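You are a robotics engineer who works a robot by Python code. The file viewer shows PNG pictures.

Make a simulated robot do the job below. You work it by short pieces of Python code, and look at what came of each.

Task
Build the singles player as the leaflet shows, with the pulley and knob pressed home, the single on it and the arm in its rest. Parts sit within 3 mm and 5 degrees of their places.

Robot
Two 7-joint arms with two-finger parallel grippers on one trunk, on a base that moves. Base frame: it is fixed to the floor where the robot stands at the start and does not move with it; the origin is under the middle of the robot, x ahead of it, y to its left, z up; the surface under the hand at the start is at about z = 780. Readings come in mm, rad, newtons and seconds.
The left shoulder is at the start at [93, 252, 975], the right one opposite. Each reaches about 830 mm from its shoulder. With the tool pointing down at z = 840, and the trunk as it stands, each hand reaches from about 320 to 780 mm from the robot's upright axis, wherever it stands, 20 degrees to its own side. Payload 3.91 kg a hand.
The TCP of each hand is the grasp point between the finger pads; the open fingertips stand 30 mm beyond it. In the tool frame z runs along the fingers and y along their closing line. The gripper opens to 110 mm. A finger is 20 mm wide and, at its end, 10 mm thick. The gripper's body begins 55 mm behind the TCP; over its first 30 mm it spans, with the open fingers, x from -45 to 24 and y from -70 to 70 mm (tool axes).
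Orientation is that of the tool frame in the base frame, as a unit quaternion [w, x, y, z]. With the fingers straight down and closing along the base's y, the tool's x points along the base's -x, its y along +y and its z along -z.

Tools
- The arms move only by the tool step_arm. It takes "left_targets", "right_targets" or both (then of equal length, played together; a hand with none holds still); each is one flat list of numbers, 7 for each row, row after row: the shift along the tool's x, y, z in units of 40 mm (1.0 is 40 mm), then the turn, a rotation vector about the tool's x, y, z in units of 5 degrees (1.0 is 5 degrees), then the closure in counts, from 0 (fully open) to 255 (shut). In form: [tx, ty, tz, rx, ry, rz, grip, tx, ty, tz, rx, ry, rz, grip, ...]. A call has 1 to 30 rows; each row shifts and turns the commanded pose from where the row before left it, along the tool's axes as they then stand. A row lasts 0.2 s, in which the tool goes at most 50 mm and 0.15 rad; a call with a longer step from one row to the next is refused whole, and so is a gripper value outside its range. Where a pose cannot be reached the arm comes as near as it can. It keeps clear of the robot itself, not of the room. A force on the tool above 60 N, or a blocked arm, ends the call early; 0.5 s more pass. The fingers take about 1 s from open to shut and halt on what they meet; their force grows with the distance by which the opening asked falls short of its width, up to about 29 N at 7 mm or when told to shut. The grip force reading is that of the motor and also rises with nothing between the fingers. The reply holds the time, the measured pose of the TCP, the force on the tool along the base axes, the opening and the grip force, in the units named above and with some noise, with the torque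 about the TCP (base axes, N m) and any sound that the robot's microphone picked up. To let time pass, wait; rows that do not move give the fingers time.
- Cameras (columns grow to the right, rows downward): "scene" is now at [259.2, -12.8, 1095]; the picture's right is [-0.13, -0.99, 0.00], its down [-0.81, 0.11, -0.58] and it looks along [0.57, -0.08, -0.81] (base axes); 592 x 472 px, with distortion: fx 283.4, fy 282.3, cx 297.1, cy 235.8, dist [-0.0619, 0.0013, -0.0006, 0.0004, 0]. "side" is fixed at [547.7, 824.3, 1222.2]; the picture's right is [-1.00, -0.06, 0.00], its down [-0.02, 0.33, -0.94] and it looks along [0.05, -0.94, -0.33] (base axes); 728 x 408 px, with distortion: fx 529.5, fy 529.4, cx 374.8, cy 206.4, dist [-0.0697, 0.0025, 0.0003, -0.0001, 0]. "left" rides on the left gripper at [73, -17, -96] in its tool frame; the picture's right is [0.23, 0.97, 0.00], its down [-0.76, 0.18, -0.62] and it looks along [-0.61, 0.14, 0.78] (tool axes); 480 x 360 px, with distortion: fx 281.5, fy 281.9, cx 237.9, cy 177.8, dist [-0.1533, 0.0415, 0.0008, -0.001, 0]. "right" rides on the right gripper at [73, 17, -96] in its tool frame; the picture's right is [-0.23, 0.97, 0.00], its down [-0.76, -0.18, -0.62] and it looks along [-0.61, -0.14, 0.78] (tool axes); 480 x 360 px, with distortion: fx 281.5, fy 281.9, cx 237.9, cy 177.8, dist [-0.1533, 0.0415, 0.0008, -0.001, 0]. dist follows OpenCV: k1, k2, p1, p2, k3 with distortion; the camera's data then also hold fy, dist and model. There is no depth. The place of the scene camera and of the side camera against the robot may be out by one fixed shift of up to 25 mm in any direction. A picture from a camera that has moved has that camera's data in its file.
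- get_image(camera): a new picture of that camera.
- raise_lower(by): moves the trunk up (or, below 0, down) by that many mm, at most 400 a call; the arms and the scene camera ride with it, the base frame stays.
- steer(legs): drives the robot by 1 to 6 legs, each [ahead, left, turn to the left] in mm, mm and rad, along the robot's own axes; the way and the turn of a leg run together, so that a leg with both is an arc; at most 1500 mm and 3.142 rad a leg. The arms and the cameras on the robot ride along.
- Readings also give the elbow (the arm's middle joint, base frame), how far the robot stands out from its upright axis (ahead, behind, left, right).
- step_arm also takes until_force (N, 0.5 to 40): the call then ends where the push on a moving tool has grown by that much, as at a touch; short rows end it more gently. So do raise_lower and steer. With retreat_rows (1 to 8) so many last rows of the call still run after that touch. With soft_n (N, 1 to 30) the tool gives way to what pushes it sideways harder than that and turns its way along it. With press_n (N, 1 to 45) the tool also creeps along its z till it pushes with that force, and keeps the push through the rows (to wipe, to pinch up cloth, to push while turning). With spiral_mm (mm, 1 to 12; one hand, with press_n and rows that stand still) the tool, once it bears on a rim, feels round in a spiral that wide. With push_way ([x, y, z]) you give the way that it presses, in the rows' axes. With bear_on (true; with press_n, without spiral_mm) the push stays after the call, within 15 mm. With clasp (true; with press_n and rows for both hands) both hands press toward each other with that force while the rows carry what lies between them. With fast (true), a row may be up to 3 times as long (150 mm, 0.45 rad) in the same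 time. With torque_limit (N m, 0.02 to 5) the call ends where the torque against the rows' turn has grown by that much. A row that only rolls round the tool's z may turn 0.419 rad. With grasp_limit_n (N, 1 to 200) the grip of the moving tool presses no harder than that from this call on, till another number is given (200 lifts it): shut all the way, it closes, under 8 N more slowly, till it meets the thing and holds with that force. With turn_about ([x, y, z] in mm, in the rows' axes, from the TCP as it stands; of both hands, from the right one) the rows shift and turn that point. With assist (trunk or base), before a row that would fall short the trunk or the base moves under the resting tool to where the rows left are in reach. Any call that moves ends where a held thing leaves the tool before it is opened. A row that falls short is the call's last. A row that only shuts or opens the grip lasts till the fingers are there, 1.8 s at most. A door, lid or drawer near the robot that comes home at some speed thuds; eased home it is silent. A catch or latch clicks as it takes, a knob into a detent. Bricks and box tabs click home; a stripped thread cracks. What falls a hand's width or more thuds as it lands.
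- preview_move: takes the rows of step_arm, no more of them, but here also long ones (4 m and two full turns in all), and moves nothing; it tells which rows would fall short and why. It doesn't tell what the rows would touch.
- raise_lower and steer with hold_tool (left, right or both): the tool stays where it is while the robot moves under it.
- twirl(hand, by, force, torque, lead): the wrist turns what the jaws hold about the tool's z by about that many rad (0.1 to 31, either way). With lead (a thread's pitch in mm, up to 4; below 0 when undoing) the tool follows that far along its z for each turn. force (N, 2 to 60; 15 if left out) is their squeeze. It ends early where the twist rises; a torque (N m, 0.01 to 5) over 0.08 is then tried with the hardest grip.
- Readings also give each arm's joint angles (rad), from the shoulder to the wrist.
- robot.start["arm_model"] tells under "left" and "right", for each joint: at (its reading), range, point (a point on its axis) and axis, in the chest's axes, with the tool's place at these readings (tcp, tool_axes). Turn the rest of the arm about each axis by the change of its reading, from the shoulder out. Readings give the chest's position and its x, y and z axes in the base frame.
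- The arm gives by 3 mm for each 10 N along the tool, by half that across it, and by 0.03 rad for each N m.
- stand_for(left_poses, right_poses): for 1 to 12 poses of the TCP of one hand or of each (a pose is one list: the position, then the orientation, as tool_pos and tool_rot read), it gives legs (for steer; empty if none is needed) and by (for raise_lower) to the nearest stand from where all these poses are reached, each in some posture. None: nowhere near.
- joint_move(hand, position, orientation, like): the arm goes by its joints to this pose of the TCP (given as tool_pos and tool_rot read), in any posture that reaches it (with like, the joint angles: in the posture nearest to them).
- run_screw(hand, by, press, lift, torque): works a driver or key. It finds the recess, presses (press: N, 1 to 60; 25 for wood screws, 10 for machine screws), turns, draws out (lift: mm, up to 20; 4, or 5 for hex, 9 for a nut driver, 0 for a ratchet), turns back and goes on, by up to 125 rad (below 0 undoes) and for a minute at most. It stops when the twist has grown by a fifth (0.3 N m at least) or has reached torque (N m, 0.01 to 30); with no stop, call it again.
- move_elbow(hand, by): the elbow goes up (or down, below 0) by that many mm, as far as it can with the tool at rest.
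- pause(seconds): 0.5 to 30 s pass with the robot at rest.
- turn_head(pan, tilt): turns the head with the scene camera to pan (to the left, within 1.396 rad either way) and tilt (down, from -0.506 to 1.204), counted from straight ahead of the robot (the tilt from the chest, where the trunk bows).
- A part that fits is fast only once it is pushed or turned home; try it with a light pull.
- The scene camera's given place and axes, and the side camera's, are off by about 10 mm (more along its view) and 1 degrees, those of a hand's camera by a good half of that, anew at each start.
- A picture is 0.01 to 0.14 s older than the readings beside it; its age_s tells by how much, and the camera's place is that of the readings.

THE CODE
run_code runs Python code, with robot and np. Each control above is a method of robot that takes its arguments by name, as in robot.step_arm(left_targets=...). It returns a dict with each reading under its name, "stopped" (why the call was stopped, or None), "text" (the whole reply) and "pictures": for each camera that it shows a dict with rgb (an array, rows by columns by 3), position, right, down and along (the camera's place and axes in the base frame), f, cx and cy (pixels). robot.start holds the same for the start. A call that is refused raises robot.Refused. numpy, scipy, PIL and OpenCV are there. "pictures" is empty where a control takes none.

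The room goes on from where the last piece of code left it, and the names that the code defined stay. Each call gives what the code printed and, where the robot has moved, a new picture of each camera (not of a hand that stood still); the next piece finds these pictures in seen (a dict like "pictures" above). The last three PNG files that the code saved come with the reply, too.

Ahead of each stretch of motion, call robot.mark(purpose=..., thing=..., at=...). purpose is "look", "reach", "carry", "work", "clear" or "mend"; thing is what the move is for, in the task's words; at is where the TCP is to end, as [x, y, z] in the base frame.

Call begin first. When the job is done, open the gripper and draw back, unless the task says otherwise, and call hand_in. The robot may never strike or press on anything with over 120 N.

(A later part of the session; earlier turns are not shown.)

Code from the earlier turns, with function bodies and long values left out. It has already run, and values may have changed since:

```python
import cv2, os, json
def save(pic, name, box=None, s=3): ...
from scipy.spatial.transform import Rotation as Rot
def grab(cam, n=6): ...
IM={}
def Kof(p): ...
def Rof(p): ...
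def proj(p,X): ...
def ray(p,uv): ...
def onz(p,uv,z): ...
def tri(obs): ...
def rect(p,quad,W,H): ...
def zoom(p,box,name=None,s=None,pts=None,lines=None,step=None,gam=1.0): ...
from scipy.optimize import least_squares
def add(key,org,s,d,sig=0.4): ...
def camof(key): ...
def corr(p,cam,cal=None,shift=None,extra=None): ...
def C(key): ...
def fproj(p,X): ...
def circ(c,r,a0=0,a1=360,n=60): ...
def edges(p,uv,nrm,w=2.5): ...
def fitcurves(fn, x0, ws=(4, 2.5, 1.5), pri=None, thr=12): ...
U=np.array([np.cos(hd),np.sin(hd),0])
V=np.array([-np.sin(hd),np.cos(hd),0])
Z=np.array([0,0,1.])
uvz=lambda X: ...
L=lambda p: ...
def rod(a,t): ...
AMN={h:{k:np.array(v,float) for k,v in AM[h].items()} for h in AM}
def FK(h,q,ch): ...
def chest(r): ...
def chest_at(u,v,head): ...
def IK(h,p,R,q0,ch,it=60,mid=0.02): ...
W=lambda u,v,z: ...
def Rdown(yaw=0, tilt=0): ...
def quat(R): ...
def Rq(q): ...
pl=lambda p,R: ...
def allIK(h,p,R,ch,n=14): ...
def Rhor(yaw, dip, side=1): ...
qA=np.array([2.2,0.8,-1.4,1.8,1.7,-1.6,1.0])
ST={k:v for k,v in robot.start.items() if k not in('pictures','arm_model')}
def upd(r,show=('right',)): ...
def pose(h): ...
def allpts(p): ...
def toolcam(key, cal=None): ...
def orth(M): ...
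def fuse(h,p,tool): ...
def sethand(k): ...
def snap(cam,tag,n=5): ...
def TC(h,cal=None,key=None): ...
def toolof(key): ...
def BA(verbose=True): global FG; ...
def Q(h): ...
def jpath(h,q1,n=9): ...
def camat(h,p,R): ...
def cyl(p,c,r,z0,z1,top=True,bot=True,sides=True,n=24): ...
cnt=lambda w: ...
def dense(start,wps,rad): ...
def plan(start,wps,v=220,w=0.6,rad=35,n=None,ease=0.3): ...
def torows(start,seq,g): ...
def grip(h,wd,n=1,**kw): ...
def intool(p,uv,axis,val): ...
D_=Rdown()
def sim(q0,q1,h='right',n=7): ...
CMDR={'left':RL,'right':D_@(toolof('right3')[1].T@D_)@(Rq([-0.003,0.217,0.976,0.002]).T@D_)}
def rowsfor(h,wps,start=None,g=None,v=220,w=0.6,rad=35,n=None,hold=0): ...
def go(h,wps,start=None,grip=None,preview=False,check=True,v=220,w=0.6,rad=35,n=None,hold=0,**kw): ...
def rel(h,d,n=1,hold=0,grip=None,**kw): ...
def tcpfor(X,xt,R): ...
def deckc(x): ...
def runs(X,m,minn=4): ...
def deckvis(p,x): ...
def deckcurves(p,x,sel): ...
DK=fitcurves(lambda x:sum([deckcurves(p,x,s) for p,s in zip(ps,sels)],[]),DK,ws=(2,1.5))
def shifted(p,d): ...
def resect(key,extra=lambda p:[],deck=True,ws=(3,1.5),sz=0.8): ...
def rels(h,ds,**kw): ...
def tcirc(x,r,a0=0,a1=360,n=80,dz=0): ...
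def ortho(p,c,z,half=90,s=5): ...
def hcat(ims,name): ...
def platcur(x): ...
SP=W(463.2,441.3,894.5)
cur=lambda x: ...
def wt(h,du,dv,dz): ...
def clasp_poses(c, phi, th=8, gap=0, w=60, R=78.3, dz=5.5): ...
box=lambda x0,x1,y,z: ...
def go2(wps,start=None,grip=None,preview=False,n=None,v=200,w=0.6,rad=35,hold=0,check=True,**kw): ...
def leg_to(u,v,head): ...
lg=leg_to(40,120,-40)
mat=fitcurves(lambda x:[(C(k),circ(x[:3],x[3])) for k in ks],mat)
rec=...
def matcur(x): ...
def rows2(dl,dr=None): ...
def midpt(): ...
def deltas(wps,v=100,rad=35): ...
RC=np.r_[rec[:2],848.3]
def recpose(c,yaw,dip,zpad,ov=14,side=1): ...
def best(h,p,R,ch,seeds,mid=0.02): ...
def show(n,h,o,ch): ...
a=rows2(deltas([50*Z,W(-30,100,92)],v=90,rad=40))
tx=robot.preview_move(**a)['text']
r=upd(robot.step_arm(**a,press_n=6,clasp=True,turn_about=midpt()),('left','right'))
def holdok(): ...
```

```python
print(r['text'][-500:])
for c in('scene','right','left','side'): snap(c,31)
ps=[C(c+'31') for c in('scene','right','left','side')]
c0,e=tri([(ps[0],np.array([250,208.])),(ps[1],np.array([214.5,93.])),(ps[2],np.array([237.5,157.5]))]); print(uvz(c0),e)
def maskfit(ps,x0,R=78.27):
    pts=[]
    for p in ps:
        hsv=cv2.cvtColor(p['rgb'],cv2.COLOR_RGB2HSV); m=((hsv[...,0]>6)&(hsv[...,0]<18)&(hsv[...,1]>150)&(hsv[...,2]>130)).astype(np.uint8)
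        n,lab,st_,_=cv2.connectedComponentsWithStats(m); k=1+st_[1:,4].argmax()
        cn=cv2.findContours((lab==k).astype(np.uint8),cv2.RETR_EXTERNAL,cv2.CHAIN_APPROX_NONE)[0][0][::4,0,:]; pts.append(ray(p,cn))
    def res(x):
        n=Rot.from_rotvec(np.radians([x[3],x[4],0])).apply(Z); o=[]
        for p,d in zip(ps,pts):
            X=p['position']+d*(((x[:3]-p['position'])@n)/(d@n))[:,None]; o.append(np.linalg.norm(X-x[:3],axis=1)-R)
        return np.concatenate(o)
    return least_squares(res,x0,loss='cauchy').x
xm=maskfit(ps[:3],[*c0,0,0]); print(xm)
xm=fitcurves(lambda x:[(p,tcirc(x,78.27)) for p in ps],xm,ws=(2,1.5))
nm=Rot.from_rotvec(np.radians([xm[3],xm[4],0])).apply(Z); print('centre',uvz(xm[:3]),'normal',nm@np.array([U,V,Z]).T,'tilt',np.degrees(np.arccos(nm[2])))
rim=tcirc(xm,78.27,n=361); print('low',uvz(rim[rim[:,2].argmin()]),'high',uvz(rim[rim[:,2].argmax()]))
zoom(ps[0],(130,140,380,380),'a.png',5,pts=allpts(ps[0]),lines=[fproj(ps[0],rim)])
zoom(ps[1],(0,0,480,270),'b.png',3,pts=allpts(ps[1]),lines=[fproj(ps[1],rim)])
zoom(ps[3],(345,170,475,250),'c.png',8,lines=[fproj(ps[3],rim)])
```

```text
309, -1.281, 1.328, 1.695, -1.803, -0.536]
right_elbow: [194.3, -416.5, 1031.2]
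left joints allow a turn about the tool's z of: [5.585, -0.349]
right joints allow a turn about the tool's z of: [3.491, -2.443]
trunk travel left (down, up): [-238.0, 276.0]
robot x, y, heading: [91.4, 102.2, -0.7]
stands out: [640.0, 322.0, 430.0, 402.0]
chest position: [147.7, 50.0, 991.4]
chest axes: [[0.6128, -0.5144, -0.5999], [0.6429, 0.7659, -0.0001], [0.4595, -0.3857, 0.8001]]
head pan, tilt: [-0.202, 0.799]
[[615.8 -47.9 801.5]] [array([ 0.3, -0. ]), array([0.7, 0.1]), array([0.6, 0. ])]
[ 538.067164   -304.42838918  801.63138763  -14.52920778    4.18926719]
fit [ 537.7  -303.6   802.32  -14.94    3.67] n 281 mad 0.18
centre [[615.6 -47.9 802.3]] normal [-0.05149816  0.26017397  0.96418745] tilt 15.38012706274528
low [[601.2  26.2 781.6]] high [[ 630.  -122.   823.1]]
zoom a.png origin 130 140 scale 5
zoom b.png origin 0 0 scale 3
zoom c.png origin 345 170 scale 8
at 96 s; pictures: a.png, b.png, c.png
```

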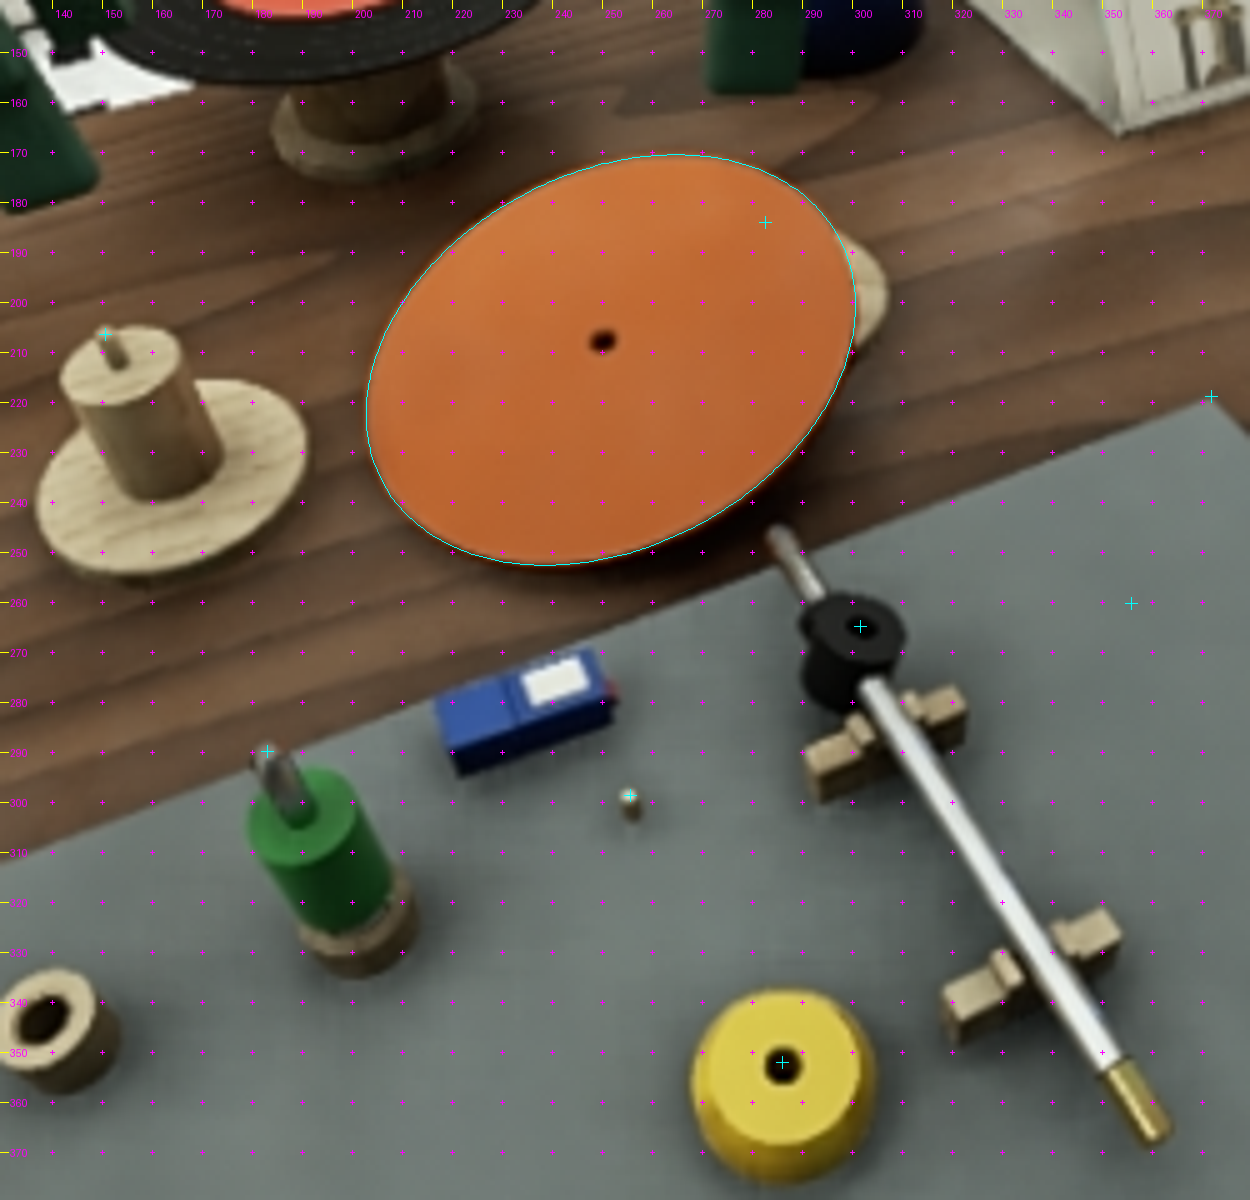

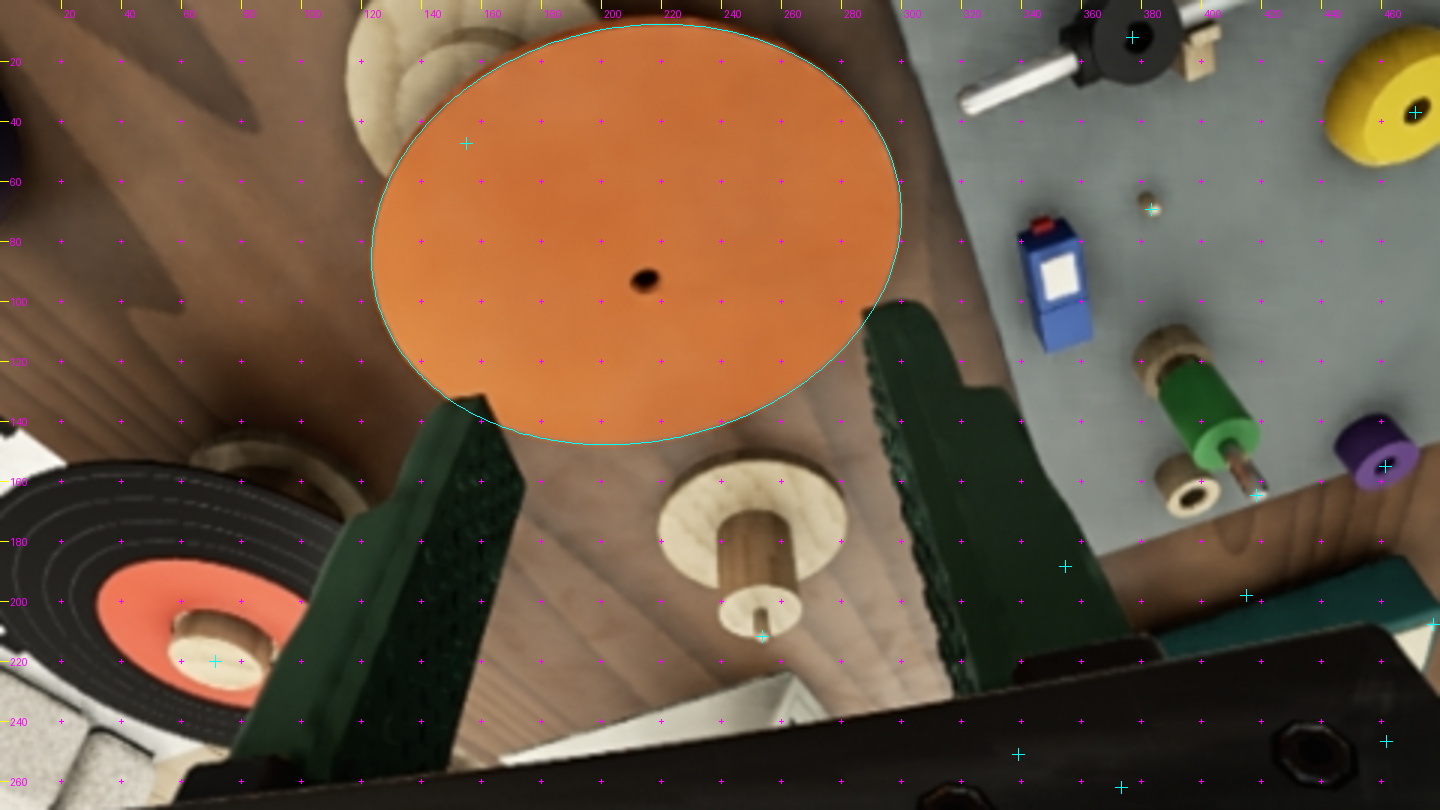

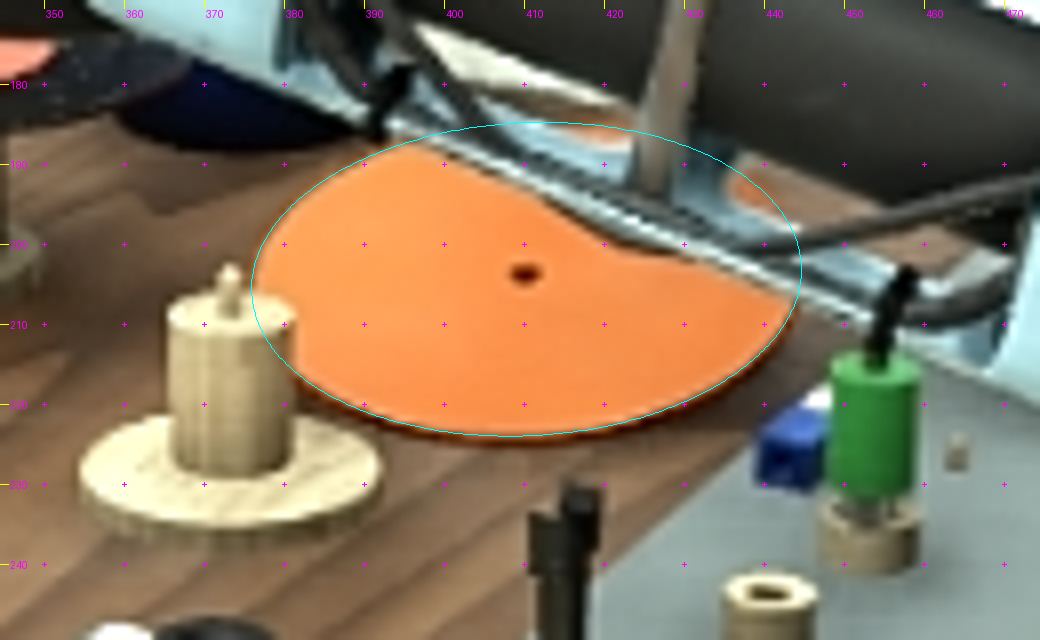

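```python
from scipy.spatial import cKDTree
p=C('scene31'); d0=C('side0')
print('red base stud',uvz(tri([(p,np.array([504,199.5])),(d0,np.array([524.5,168.5]))])[0]))
print('red base corners',uvz(onz(p,[(457,190),(483,180),(530,197),(547,223),(528,235),(470,215)],812)))
print('lamp tray',uvz(onz(p,[(496,168),(591,225)],787)),'rods',uvz(tri([(p,np.array([571,95.])),(d0,np.array([523,116.]))])[0]))
print('lamp leaflet',uvz(onz(p,[(353,166.5),(495,124)],780)))
ZTB=779.5
stf=fitcurves(lambda x:[(C('right31'),circ([*mat[:2],803.4],x[0],-105,-50,20)),(C('right31'),circ([*mat[:2],785],x[1],-75,-5,20))],[28,42],ws=(8,3,1.5))
def cylpts(u,v,r,z0,z1):
    o=[circ(W(u,v,z),r,0,360,max(8,int(r*1.3))) for z in np.arange(z1,z0-1,-6)]
    o+=[circ(W(u,v,z1),rr,0,360,max(6,int(rr*1.3))) for rr in np.arange(0,r,5)]
    return np.concatenate(o)
def boxpts(u0,u1,v0,v1,z,st=6):
    return np.array([W(a,b,z) for a in np.linspace(u0,u1,int((u1-u0)/st)+2) for b in np.linspace(v0,v1,int((v1-v0)/st)+2)])
def leafpts(u0,v0,v1,top=1046):
    return np.array([W(u0+0.567*(z-780),b,z) for z in np.arange(780,top,6) for b in np.linspace(v0,v1,60)])
dc=deckc(DK+[0,0,0,4,4])
OB={'bottle':cylpts(792,-206,46,780,1000),'lampleaf':leafpts(659,-640,-270),'leaf':leafpts(665,192,615),'sodaleaf':leafpts(660,640,1000),
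 'red':cylpts(420,-357,78,780,830),'matstand':np.r_[cylpts(632.5,-110.3,stf[0],780,803.5),cylpts(632.5,-110.3,3,803,814)],
 'platstand':np.r_[cylpts(640,82.5,18,780,828),cylpts(640,82.5,3,828,840)],'recstand':cylpts(809,-21,31,780,847),'record':cylpts(809,-21,87.5,848,849),
 'tray':boxpts(324,523,-209,170,787.6),'pillar':cylpts(469,66,11,788,861),'tonearm':np.r_[boxpts(335,520,-72,-55,812),cylpts(474,-62.6,11,795,817),boxpts(375,460,-87,-42,806)],
 'cart':boxpts(490,510,-10,32,803),'adap':cylpts(393,-3,19,788,804),'wt':cylpts(389,149,13,788,807),'knob':cylpts(345.5,-157.7,13,788,809),'holder':cylpts(469,131,11,788,806),
 'deck':np.array([dc[2]+a*(dc[1]-dc[2])+b*(dc[3]-dc[2]) for a in np.linspace(0,1,40) for b in np.linspace(0,1,55)]),
 'rest':cylpts(451,293,11,826,892),'kshaft':cylpts(383,341,4,826,842),'sock':cylpts(527.4,295.2,13.5,826,844),'platter':cylpts(463.2,441.3,80.4,838,864),'spindle':cylpts(463.2,441.3,3.5,864,895),
 'rods':cylpts(450,-620,60,780,930),'redtray':boxpts(340,490,560,650,815)}
def sdbox(P,lo,hi):
    d=np.maximum(np.array(lo)-P,P-np.array(hi)); return np.linalg.norm(np.maximum(d,0),axis=1)+np.minimum(d.max(1),0)
def sdcap(P,a,b,r):
    t=np.clip((P-a)@(b-a)/((b-a)@(b-a)+1e-9),0,1); return np.linalg.norm(P-a-t[:,None]*(b-a),axis=1)-r
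def parts(h,wd):
    s=1 if h=='right' else -1; g=wd/2
    return {'tip+':((-10.5,g,0),(10.5,g+12,30)),'tip-':((-10.5,-g-12,0),(10.5,-g,30)),'fin+':((-13,g,-55),(13,g+20,2)),'fin-':((-13,-g-20,-55),(13,-g,2)),
            'body':((-25,-57,-105),(25,57,-55)),'bulge':((-46,-30,-105),(-24,30,-60)),'neck':((-36,-36,-155),(36,36,-105)),'cam':((58,s*20-22,-132),(104,s*20+22,-82))}
def clear(h,p,R,wd,q=None,ch=None,skip=(),lim=20):
    out=[]; B=parts(h,wd)
    caps={}
    if q is not None:
        pts=FK(h,q,ch or chest(ST))[2]; e,wr=pts[3],pts[5]; f=(pts[4]-wr)/np.linalg.norm(pts[4]-wr)
        caps={'upper':(pts[1],e,52),'elbow':(e,e,68),'fore':(wr+105*f,wr+140*f,62),'fore2':(wr+140*f,e,45),'wrist':(wr,wr,52)}
    else: wr=p-190*R[:,2]; caps={'wrist':(wr,wr,52)}
    for n,P in OB.items():
        if n in skip: continue
        L=(P-p)@R; ds={k:sdbox(L,*b).min() for k,b in B.items()}; ds.update({k:sdcap(P,*c).min() for k,c in caps.items()})
        k=min(ds,key=ds.get); out.append((round(float(ds[k]),1),n,k))
    import itertools
    for k,b in B.items():
        cs=np.array([p+R@np.array(c) for c in itertools.product(*zip(*b))]); out.append((round(float(np.maximum(cs[:,2]-ZTB,296-cs@U).min()),1),'table',k))
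    for k,(a,b,r_) in caps.items():
        X=np.linspace(a,b,12); out.append((round(float((np.hypot(np.maximum(X[:,2]-ZTB,0),np.maximum(296-X@U,0))-r_).min()),1),'table',k))
    return sorted(o for o in out if o[0]<lim)
up=Z-nm*nm[2]; up/=np.linalg.norm(up); lat=np.cross(up,nm); lat*=np.sign(-lat@U); mc=xm[:3]-1.5*nm
def matgrip(s=46,l=42,rot=15,extra=6):
    z=-(up*np.cos(np.radians(rot))+lat*np.sin(np.radians(rot))); R=np.array([np.cross(nm,z),nm,z]).T@rod(np.array([1.,0,0]),np.radians(extra))
    mid=mc+s*up+l*lat-9*z
    return mid-21*R[:,2],R
gM=matgrip(); print('tcp',uvz(gM[0]),'z',(gM[1][:,2]@np.array([U,V,Z]).T).round(3))
for q0 in([2.6,0.7,-2.2,1.3,0.8,-1.6,0.8],[2.3,0.9,-1.9,1.3,0.8,-1.6,0.8]):
    o=IK('right',*gM,q0,chest(ST),mid=0.002); show('grasp','right',o,chest(ST)); print(clear('right',*gM,14,o[0],lim=45))
pre=(gM[0]-40*gM[1][:,2]+45*Z,gM[1]); o1=IK('right',*pre,[2.6,0.7,-2.15,1.3,0.8,-1.6,0.8],chest(ST),mid=0.002); show('pre','right',o1,chest(ST))
for s in np.linspace(0,1,9):
    q=Q('right')+(o1[0]-Q('right'))*s; P_,R_,_,_=FK('right',q,chest(ST)); print(round(s,2),uvz(P_)[0],clear('right',P_,R_,60,q,lim=45))
```

```text
red base stud [[ 436.6 -378.   826.6]]
red base corners [[ 495.  -351.2  812. ]
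 [ 494.1 -413.5  812. ]
 [ 428.5 -446.1  812. ]
 [ 379.5 -412.9  812. ]
 [ 378.2 -363.5  812. ]
 [ 444.5 -321.9  812. ]]
lamp tray [[ 527.2 -511.6  787. ]
 [ 348.6 -519.4  787. ]] rods [[ 493.3 -550.6  934. ]]
lamp leaflet [[ 662.9 -271.8  780. ]
 [ 662.2 -697.   780. ]]
fit [32.87 38.99] n 22 mad 0.1
tcp [[ 580.8 -128.2  822.8]] z [ 0.078  0.931 -0.356]
   grasp [ 1.89  0.68 -1.3   1.35  2.48 -1.15  0.1 ] 0.0 0.38 elbow [ 269. -390.  898.] wrist [ 566. -305.  890.]
[(-1.7, 'red', 'fore'), (5.4, 'matstand', 'tip-'), (8.1, 'table', 'body'), (14.2, 'table', 'tip-'), (16.6, 'table', 'fin-'), (30.5, 'tray', 'body'), (38.4, 'table', 'bulge'), (38.5, 'table', 'tip+'), (44.6, 'table', 'neck')]
   grasp [ 1.81  0.66 -1.17  1.35  2.38 -1.19  0.15] 0.0 0.48 elbow [ 268. -384.  880.] wrist [ 566. -305.  890.]
[(-10.5, 'red', 'fore'), (5.4, 'matstand', 'tip-'), (8.1, 'table', 'body'), (14.2, 'table', 'tip-'), (16.6, 'table', 'fin-'), (30.5, 'tray', 'body'), (36.8, 'table', 'elbow'), (38.4, 'table', 'bulge'), (38.5, 'table', 'tip+'), (39.9, 'table', 'fore'), (44.6, 'table', 'neck')]
   pre [ 1.98  0.74 -1.27  1.33  2.52 -1.25  0.16] 0.0 0.34 elbow [ 261. -404.  927.] wrist [ 563. -342.  950.]
0.0 [585.5 -86.7 949.1] []
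0.12 [582.  -91.4 932.8] []
0.25 [578.5 -96.5 919.5] []
0.38 [ 575.5 -102.5  909. ] []
0.5 [ 573.6 -110.1  900.9] []
0.62 [ 572.8 -119.7  894.8] [(43.6, 'matstand', 'tip-')]
0.75 [ 573.4 -131.9  890. ] [(40.0, 'matstand', 'tip-')]
0.88 [ 575.1 -147.1  886. ] [(37.2, 'matstand', 'tip-')]
1.0 [ 577.7 -165.5  882.1] [(39.2, 'matstand', 'tip-'), (44.7, 'red', 'fore')]
at 96 s; pictures: none, as the robot has not moved
```

```python
OB['red']=np.r_[cylpts(436,-383,70,780,813),cylpts(436,-383,48,813,828)]; OB['rods']=boxpts(470,515,-720,-540,940)
def IKe(h,p,R,q0,ch,ez,it=120):
    q=np.array(q0,float); lo,hi=AMN[h]['range'].T
    for i in range(it):
        P,RR,pts,ax=FK(h,q,ch)
        e=np.r_[(p-P)/300,Rot.from_matrix(R@RR.T).as_rotvec()]
        J=np.r_[np.cross(ax,P-pts).T/300,ax.T]; Jp=J.T@np.linalg.inv(J@J.T+1e-3*np.eye(6)); N=np.eye(7)-Jp@J
        je=np.r_[np.cross(ax[:3],pts[3]-pts[:3])[:,2],0,0,0,0]/300; a=N@je
        dq=Jp@e
        if i<it-10: dq=dq+a*np.clip((ez-pts[3][2])/300,-.1,.1)/(a@a+0.02)*0.7
        dq*=min(1,0.3/max(1e-9,np.abs(dq).max())); q=np.clip(q+dq,lo,hi)
    return q,np.linalg.norm(e[:3])*300,np.degrees(np.linalg.norm(e[3:])),np.minimum(q-lo,hi-q).min()
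for ez in(980,1020,1050):
    o=IKe('right',*gM,o1[0],chest(ST),ez); show('grasp','right',o,chest(ST)); print(clear('right',*gM,14,o[0],lim=60))
pre=(gM[0]-40*gM[1][:,2]+25*Z,gM[1]); o1=IKe('right',*pre,o1[0],chest(ST),1045); show('pre','right',o1,chest(ST))
for s in np.linspace(0,1,9):
    q=Q('right')+(o1[0]-Q('right'))*s; P_,R_,_,_=FK('right',q,chest(ST)); print(round(s,2),uvz(P_)[0],clear('right',P_,R_,60,q,lim=45))
print(Q('right'))
def holdpose(xt,c,R): return np.array(c,float)-R@np.array(xt,float),R
xt=matgrip(extra=0); xt=xt[1].T@(mc-xt[0]); print('mat centre in tool',xt)
for st in[(-110,380,-21),(-140,420,-22),(-130,480,-25),(-100,480,-25)]:
    ch=chest_at(*st); print(st)
    for yaw in(25,35):
        ps_=holdpose(xt,[*SP[:2],872],Rhor(yaw,4.5)); o=IKe('right',*ps_,o1[0],ch,900); show('matP%d'%yaw,'right',o,ch); print(clear('right',*ps_,3,o[0],ch))
```

```text
grasp [ 2.17  0.69 -1.77  1.35  2.86 -1.04 -0.13] 0.5 0.0 elbow [ 279. -394.  960.] wrist [ 566. -305.  890.]
[(5.4, 'matstand', 'tip-'), (8.1, 'table', 'body'), (14.2, 'table', 'tip-'), (16.6, 'table', 'fin-'), (24.5, 'red', 'fore'), (30.5, 'tray', 'body'), (38.4, 'table', 'bulge'), (38.5, 'table', 'tip+'), (44.6, 'table', 'neck'), (48.3, 'table', 'fin+'), (58.1, 'tonearm', 'tip+'), (58.9, 'table', 'wrist')]
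   grasp [ 2.17  0.69 -1.77  1.35  2.86 -1.04 -0.14] 1.3 0.0 elbow [ 279. -394.  961.] wrist [ 566. -305.  890.]
[(5.4, 'matstand', 'tip-'), (8.1, 'table', 'body'), (14.2, 'table', 'tip-'), (16.6, 'table', 'fin-'), (24.7, 'red', 'fore'), (30.5, 'tray', 'body'), (38.4, 'table', 'bulge'), (38.5, 'table', 'tip+'), (44.6, 'table', 'neck'), (48.3, 'table', 'fin+'), (58.1, 'tonearm', 'tip+'), (58.9, 'table', 'wrist')]
   grasp [ 2.17  0.69 -1.77  1.35  2.86 -1.04 -0.14] 1.7 0.0 elbow [ 279. -394.  961.] wrist [ 566. -305.  890.]
[(5.4, 'matstand', 'tip-'), (8.1, 'table', 'body'), (14.2, 'table', 'tip-'), (16.6, 'table', 'fin-'), (24.8, 'red', 'fore'), (30.5, 'tray', 'body'), (38.4, 'table', 'bulge'), (38.5, 'table', 'tip+'), (44.6, 'table', 'neck'), (48.3, 'table', 'fin+'), (58.1, 'tonearm', 'tip+'), (58.9, 'table', 'wrist')]
   pre [ 2.23  0.75 -1.76  1.32  2.86 -1.15 -0.1 ] 2.4 0.0 elbow [ 265. -406.  979.] wrist [ 563. -342.  930.]
0.0 [585.5 -86.7 949.1] []
0.12 [578.6 -90.6 929.5] []
0.25 [571.9 -94.9 913.2] []
0.38 [566.5 -99.9 900.3] []
0.5 [ 563.3 -106.5  890.2] [(42.1, 'matstand', 'tip-')]
0.62 [ 562.9 -115.5  882.1] [(35.2, 'matstand', 'tip-')]
0.75 [ 565.3 -127.9  875.2] [(27.9, 'matstand', 'tip-'), (43.3, 'table', 'tip-')]
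0.88 [ 570.5 -144.5  868.4] [(23.7, 'matstand', 'tip-'), (36.7, 'table', 'tip-'), (42.2, 'table', 'fin-')]
1.0 [ 577.6 -166.1  860.4] [(27.8, 'matstand', 'tip-'), (30.2, 'table', 'tip-'), (32.8, 'table', 'fin-')]
[ 2.346  0.309 -1.281  1.328  1.695 -1.803 -0.536]
mat centre in tool [-28.66320863  -0.          85.3029879 ]
(-110, 380, -21)
   matP25 [ 1.91  0.37 -1.62  2.34  2.86  1.6  -0.08] 7.9 0.0 elbow [312.  63. 877.] wrist [202. 351. 894.]
[(-1.0, 'platter', 'tip-')]
   matP35 [ 1.96  0.54 -1.65  2.39  2.86  1.31 -0.04] 11.4 0.0 elbow [300.   9. 897.] wrist [222. 307. 894.]
[(-0.9, 'platter', 'tip-'), (14.6, 'deck', 'body')]
(-140, 420, -22)
   matP25 [ 1.92  0.52 -1.6   2.34  2.86  1.43 -0.06] 11.6 0.0 elbow [264.  49. 886.] wrist [202. 351. 894.]
[(-1.0, 'platter', 'tip-')]
   matP35 [ 1.98  0.68 -1.64  2.36  2.86  1.13 -0.02] 12.4 0.0 elbow [244.  -0. 908.] wrist [222. 307. 894.]
[(-0.9, 'platter', 'tip-'), (14.6, 'deck', 'body')]
(-130, 480, -25)
   matP25 [ 1.94  0.67 -1.63  2.43  2.86  1.32 -0.03] 9.6 0.0 elbow [232.  44. 898.] wrist [202. 351. 894.]
[(-1.0, 'platter', 'tip-')]
   matP35 [ 1.97  0.84 -1.63  2.42  2.86  0.98 -0.01] 8.7 0.0 elbow [200.   0. 913.] wrist [222. 307. 894.]
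[(-0.9, 'platter', 'tip-'), (14.6, 'deck', 'body')]
(-100, 480, -25)
   matP25 [ 1.95  0.65 -1.67  2.51  2.86  1.43 -0.03] 4.4 0.0 elbow [265.  49. 898.] wrist [202. 351. 894.]
[(-1.0, 'platter', 'tip-')]
   matP35 [ 1.94  0.84 -1.64  2.51  2.86  1.07 -0.03] 5.2 0.0 elbow [227.  -1. 906.] wrist [222. 307. 894.]
[(-0.9, 'platter', 'tip-'), (14.6, 'deck', 'body')]
at 96 s; pictures: none, as the robot has not moved
```

```python
robot.mark(purpose='mend',thing='mat',at=gM[0].tolist())
r=upd(robot.raise_lower(by=110,hold_tool='both'),('left','right'))
print(ST['chest position'],ST['chest axes'],ST['head pan, tilt'],uvz(ST['left_elbow']),uvz(ST['right_elbow']))
for h in CMDR: CMDR[h]=pose(h)[1]
pk=(W(600,200,965),Rdown(-110,20)); print(clear('left',*pk,110,lim=60))
r=go('left',[pk],grip=110,v=150)
ch=chest(ST); print('shoulder',uvz(FK('right',Q('right'),ch)[2][1]))
for ez in(980,1000,1020):
    o=IKe('right',*gM,[2,0.7,-1.5,1.3,2.5,-1.1,0],ch,ez); show('grasp','right',o,ch); print(clear('right',*gM,14,o[0],lim=50))
snap('scene',32)
```

```text
t 98.8 stopped: None {}
  left uvz [619.9  68.4 947.1] q [0.03, 0.896, 0.439, -0.062] F [-0.8  0.5 -0.2] T [0.0, 0.02, -0.01] w 60.3 gf 0.0 j [2.217, 0.426, -1.58, 1.436, -1.408, 1.501, 2.618]
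  right uvz [586.3 -86.4 946.5] q [0.061, -0.437, 0.897, 0.032] F [-0.   0.1  0.4] T [0.0, -0.01, 0.01] w 60.0 gf 0.0 j [2.1, 0.332, -1.393, 1.346, 1.602, -1.625, -0.586]
[132.8, 63.3, 1095.4] [[0.6573, -0.5517, -0.5133], [0.6429, 0.766, 0.0], [0.3932, -0.33, 0.8582]] [-0.202, 0.799] [[ 507.8  375.4 1120.6]] [[ 338.8 -294.7 1088.3]]
[]
t 100.6 stopped: None {"left joints allow a turn about the tool's z of": [5.411, -0.698]}
  left uvz [599.3 199.5 966.2] q [0.067, 0.911, 0.375, -0.161] F [ 0.5 -1.   1. ] T [0.0, -0.01, 0.01] w 110.1 gf 0.2 j [2.154, 0.883, -1.449, 1.74, -1.269, 1.471, 2.349]
shoulder [[  44.7 -134.2 1085.2]]
   grasp [ 1.74  0.56 -1.52  1.06  2.65 -1.16 -0.23] 0.0 0.21 elbow [ 275. -353.  980.] wrist [ 566. -305.  890.]
[(5.4, 'matstand', 'tip-'), (8.1, 'table', 'body'), (14.2, 'table', 'tip-'), (16.6, 'table', 'fin-'), (30.0, 'red', 'fore'), (30.5, 'tray', 'body'), (38.4, 'table', 'bulge'), (38.5, 'table', 'tip+'), (44.6, 'table', 'neck'), (48.3, 'table', 'fin+')]
   grasp [ 1.83  0.56 -1.7   1.06  2.82 -1.13 -0.31] 0.0 0.04 elbow [ 282. -354. 1000.] wrist [ 566. -305.  890.]
[(5.4, 'matstand', 'tip-'), (8.1, 'table', 'body'), (14.2, 'table', 'tip-'), (16.6, 'table', 'fin-'), (30.5, 'tray', 'body'), (38.2, 'red', 'fore'), (38.4, 'table', 'bulge'), (38.5, 'table', 'tip+'), (44.6, 'table', 'neck'), (48.3, 'table', 'fin+')]
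   grasp [ 1.85  0.55 -1.75  1.06  2.86 -1.12 -0.33] 0.2 0.0 elbow [ 284. -354. 1005.] wrist [ 566. -305.  890.]
[(5.4, 'matstand', 'tip-'), (8.1, 'table', 'body'), (14.2, 'table', 'tip-'), (16.6, 'table', 'fin-'), (30.5, 'tray', 'body'), (38.4, 'table', 'bulge'), (38.5, 'table', 'tip+'), (40.2, 'red', 'fore'), (44.6, 'table', 'neck'), (48.3, 'table', 'fin+')]
at 101 s; pictures: scene, left, side
```

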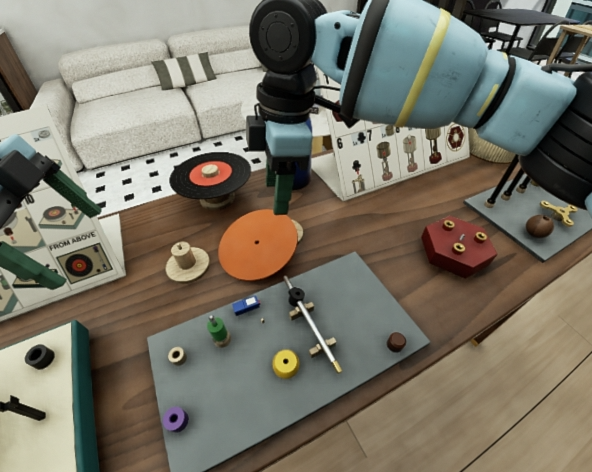

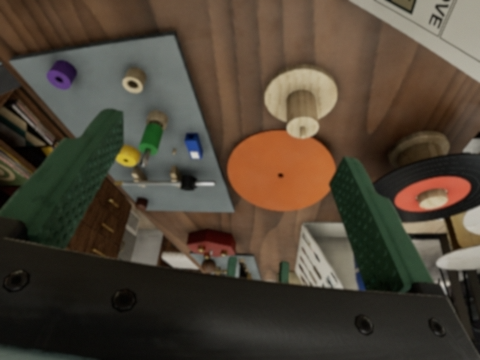

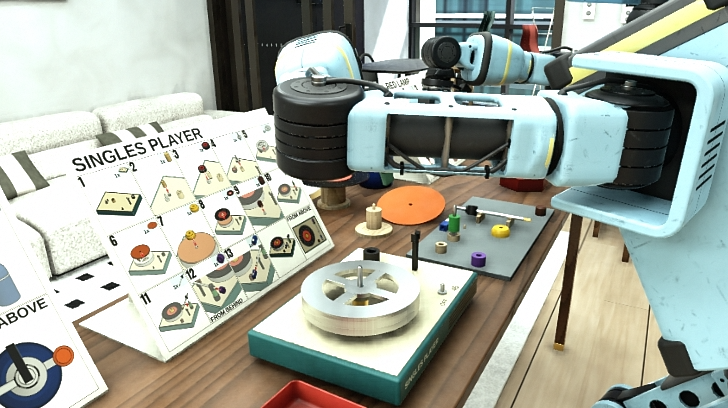

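```python
OB['mat']=np.concatenate([tcirc(xm,r_,n=int(r_*1.5)+3) for r_ in np.linspace(2,78.3,16)])
pre=(gM[0]-35*gM[1][:,2]+22*Z,gM[1]); o1=IKe('right',*pre,[1.8,0.56,-1.5,1.06,2.6,-1.16,-0.2],chest(ST),997); show('pre','right',o1,chest(ST))
mins=[]
for s in np.linspace(0,1,11):
    q=Q('right')+(o1[0]-Q('right'))*s; P_,R_,_,_=FK('right',q,chest(ST)); c=clear('right',P_,R_,60,q,lim=200); mins.append(c[0][0]); print(round(s,2),uvz(P_)[0],c[:2])
assert min(mins)>14
robot.mark(purpose='mend',thing='mat',at=gM[0].tolist())
r=upd(robot.joint_move(hand='right',position=pre[0].tolist(),orientation=quat(pre[1]),like=o1[0].tolist())); CMDR['right']=pre[1]
print(uvz(pre[0]),uvz(ST['right_elbow']))
for c in('scene','right','left','side'): snap(c,33)
p=C('right33'); rim=tcirc(xm,78.27,n=361)
zoom(p,(0,0,480,270),'a.png',3,pts=allpts(p),lines=[fproj(p,rim),fproj(p,rim-3*nm),fproj(p,circ([*mat[:2],803.4],30))])
```

```text
pre [ 1.79  0.62 -1.49  1.08  2.65 -1.23 -0.19] 0.0 0.21 elbow [ 265. -370.  997.] wrist [ 563. -338.  925.]
0.0 [585.3 -86.2 949.2] [(97.1, 'mat', 'tip-'), (104.3, 'matstand', 'tip-')]
0.1 [578.8 -88.6 933. ] [(76.8, 'mat', 'tip-'), (84.6, 'matstand', 'tip-')]
0.2 [573.1 -91.1 919.3] [(59.5, 'mat', 'tip-'), (69.9, 'matstand', 'tip-')]
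0.3 [568.5 -94.  907.7] [(44.8, 'mat', 'tip-'), (60.2, 'matstand', 'tip-')]
0.4 [565.4 -97.8 898. ] [(32.4, 'mat', 'tip-'), (49.1, 'matstand', 'tip-')]
0.5 [ 563.9 -102.9  889.8] [(21.8, 'mat', 'tip-'), (41.8, 'matstand', 'tip-')]
0.6 [ 564.1 -109.8  882.7] [(13.4, 'mat', 'tip-'), (35.1, 'matstand', 'tip-')]
0.7 [ 565.8 -118.6  876.3] [(7.7, 'mat', 'tip-'), (28.1, 'matstand', 'tip-')]
0.8 [ 568.9 -129.9  870.2] [(2.9, 'mat', 'tip-'), (22.2, 'matstand', 'tip-')]
0.9 [ 573.2 -143.9  864. ] [(10.5, 'mat', 'tip-'), (19.2, 'matstand', 'tip-')]
1.0 [ 578.1 -160.8  857.3] [(22.9, 'matstand', 'tip-'), (23.3, 'mat', 'tip-')]
Traceback (most recent call last):
  File "code62", line 7, in <module>
    assert min(mins)>14
           ^^^^^^^^^^^^
AssertionError
at 101 s; pictures: none, as the robot has not moved
```

```python
pre=(gM[0]-42*gM[1][:,2]+40*Z,gM[1]); o1=IKe('right',*pre,[1.8,0.56,-1.5,1.06,2.6,-1.16,-0.2],chest(ST),1005); show('pre','right',o1,chest(ST))
mins=[]
for s in np.linspace(0,1,11):
    q=Q('right')+(o1[0]-Q('right'))*s; P_,R_,_,_=FK('right',q,chest(ST)); c=clear('right',P_,R_,60,q,lim=200); mins.append(c[0][0])
print(mins); assert min(mins)>14
robot.mark(purpose='mend',thing='mat',at=gM[0].tolist())
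r=upd(robot.joint_move(hand='right',position=pre[0].tolist(),orientation=quat(pre[1]),like=o1[0].tolist())); CMDR['right']=pre[1]
print(uvz(pre[0]),uvz(ST['right_elbow']))
pre2=(gM[0]-32*gM[1][:,2],gM[1])
if r['stopped'] is None and ST['right_elbow'][2]>985:
    r=go('right',[pre2],start=pre[0],grip=16,n=7)
    print(uvz(pre2[0]),uvz(ST['right_elbow']))
for c in('scene','right','left','side'): snap(c,33)
p=C('right33'); rim=tcirc(xm,78.27,n=361)
zoom(p,(0,0,480,270),'a.png',3,pts=allpts(p),lines=[fproj(p,rim),fproj(p,rim-3*nm),fproj(p,circ([*mat[:2],803.4],30))])
```

```text
pre [ 1.81  0.65 -1.47  1.11  2.64 -1.24 -0.14] 0.0 0.22 elbow [ 262. -376. 1005.] wrist [ 563. -344.  945.]
[97.1, 78.4, 62.6, 49.5, 38.7, 30.3, 24.7, 21.4, 19.1, 23.2, 34.2]
t 102.7 stopped: None {}
  right uvz [ 577.4 -168.   878. ] q [0.167, 0.183, 0.801, 0.545] F [0.2 0.7 0.2] T [-0.01, 0.03, -0.01] w 60.0 gf 0.1 j [1.756, 0.646, -1.361, 1.115, 2.555, -1.265, -0.099]
[[ 577.5 -167.3  877.8]] [[ 258.8 -375.3  988.3]]
t 104.4 stopped: None {"right joints allow a turn about the tool's z of": [3.316, -2.967]}
  right uvz [ 577.  -158.3  833.1] q [0.166, 0.183, 0.802, 0.544] F [ 1.   0.2 -0.6] T [0.03, -0.01, -0.01] w 15.6 gf 0.0 j [1.656, 0.592, -1.295, 1.052, 2.484, -1.269, -0.148]
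[[ 578.3 -158.   834.2]] [[ 258.  -360.9  963.2]]
zoom a.png origin 0 0 scale 3
at 104 s; pictures: scene, right, side, a.png
```

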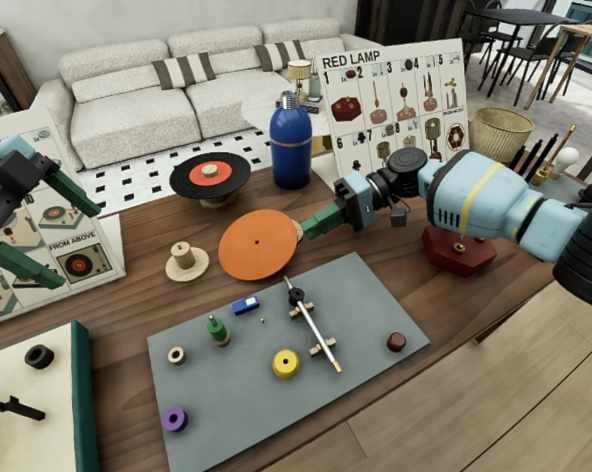

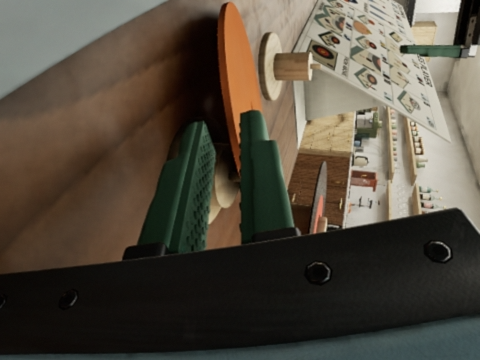

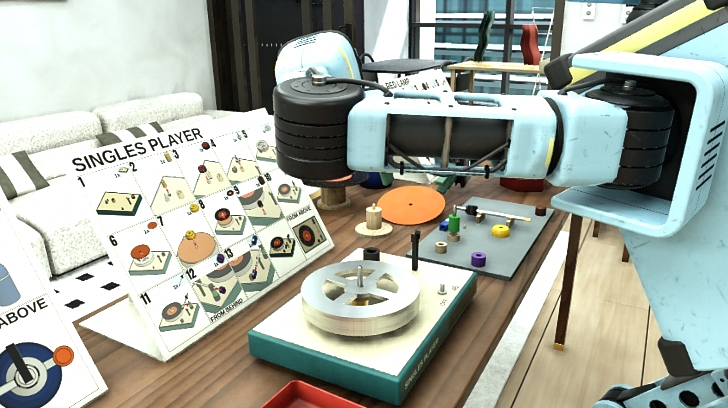

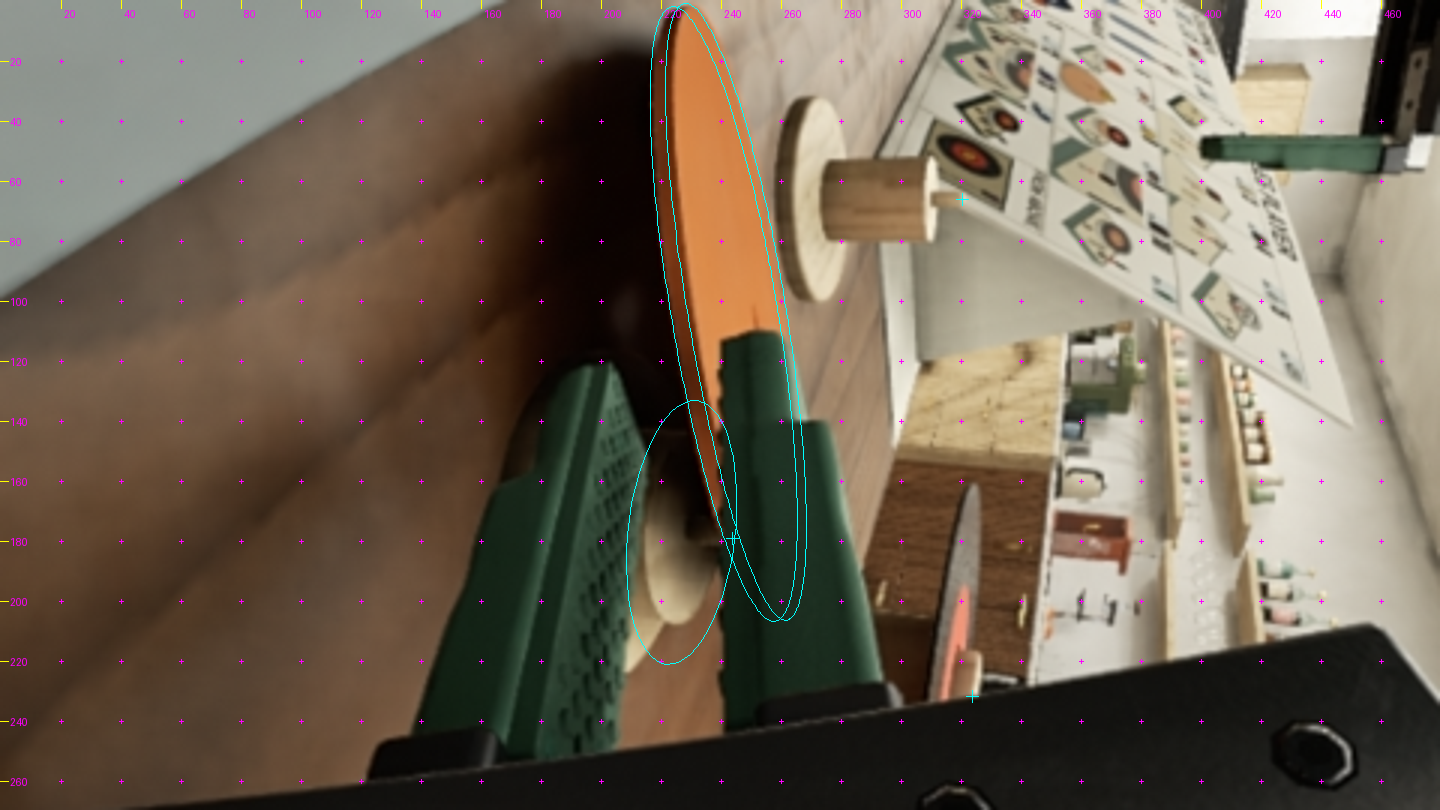

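```python
t=toolof('right33'); print(uvz(t[0])); g2=(gM[0]+3*gM[1][:,2]+0.3*Z,gM[1])
o=IKe('right',*g2,Q('right'),chest(ST),950); print(clear('right',*g2,15,o[0],lim=30))
r=go('right',[g2],start=t[0],v=25,until_force=4)
print(uvz(g2[0]),uvz(ST['right_elbow']))
assert r['stopped'] is None
snap('right',34)
r=grip('right',0)
snap('right',35); snap('scene',35)
hcat([zoom(IM['right34'],(130,0,330,260),None,3,gam=.7),zoom(IM['right35'],(130,0,330,260),None,3,gam=.7)],'a.png')
zoom(IM['scene35'],(200,150,420,300),'b.png',5)
```

```text
[[ 577.7 -158.7  833. ]]
[(5.0, 'mat', 'tip+'), (5.4, 'matstand', 'tip-'), (7.3, 'table', 'body'), (13.0, 'table', 'tip-'), (15.3, 'table', 'fin-'), (18.0, 'red', 'fore')]
t 106.9 stopped: None {"right joints allow a turn about the tool's z of": [3.316, -2.967]}
  right uvz [ 580.8 -124.4  823.5] q [0.166, 0.183, 0.802, 0.544] F [-0.7  0.   0.1] T [-0.02, -0.01, -0.01] w 15.6 gf 0.0 j [1.634, 0.548, -1.293, 1.08, 2.454, -1.203, -0.126]
[[ 581.1 -125.4  822.1]] [[ 268.9 -350.6  953.6]]
t 107.4 stopped: None {'left_mean force': [0.28, -0.12, 0.02], 'right_mean force': [0.28, 0.55, 2.41], "right joints allow a turn about the tool's z of": [3.316, -2.967]}
  right uvz [ 582.2 -124.8  824.6] q [0.169, 0.181, 0.798, 0.55] F [0.7 0.6 3.7] T [0.59, -0.31, 0.04] w 4.2 gf 29.2 j [1.63, 0.545, -1.286, 1.075, 2.466, -1.21, -0.133]
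zoom None origin 130 0 scale 3
zoom None origin 130 0 scale 3
zoom b.png origin 200 150 scale 5
at 107 s; pictures: scene, right, side, a.png, b.png
```

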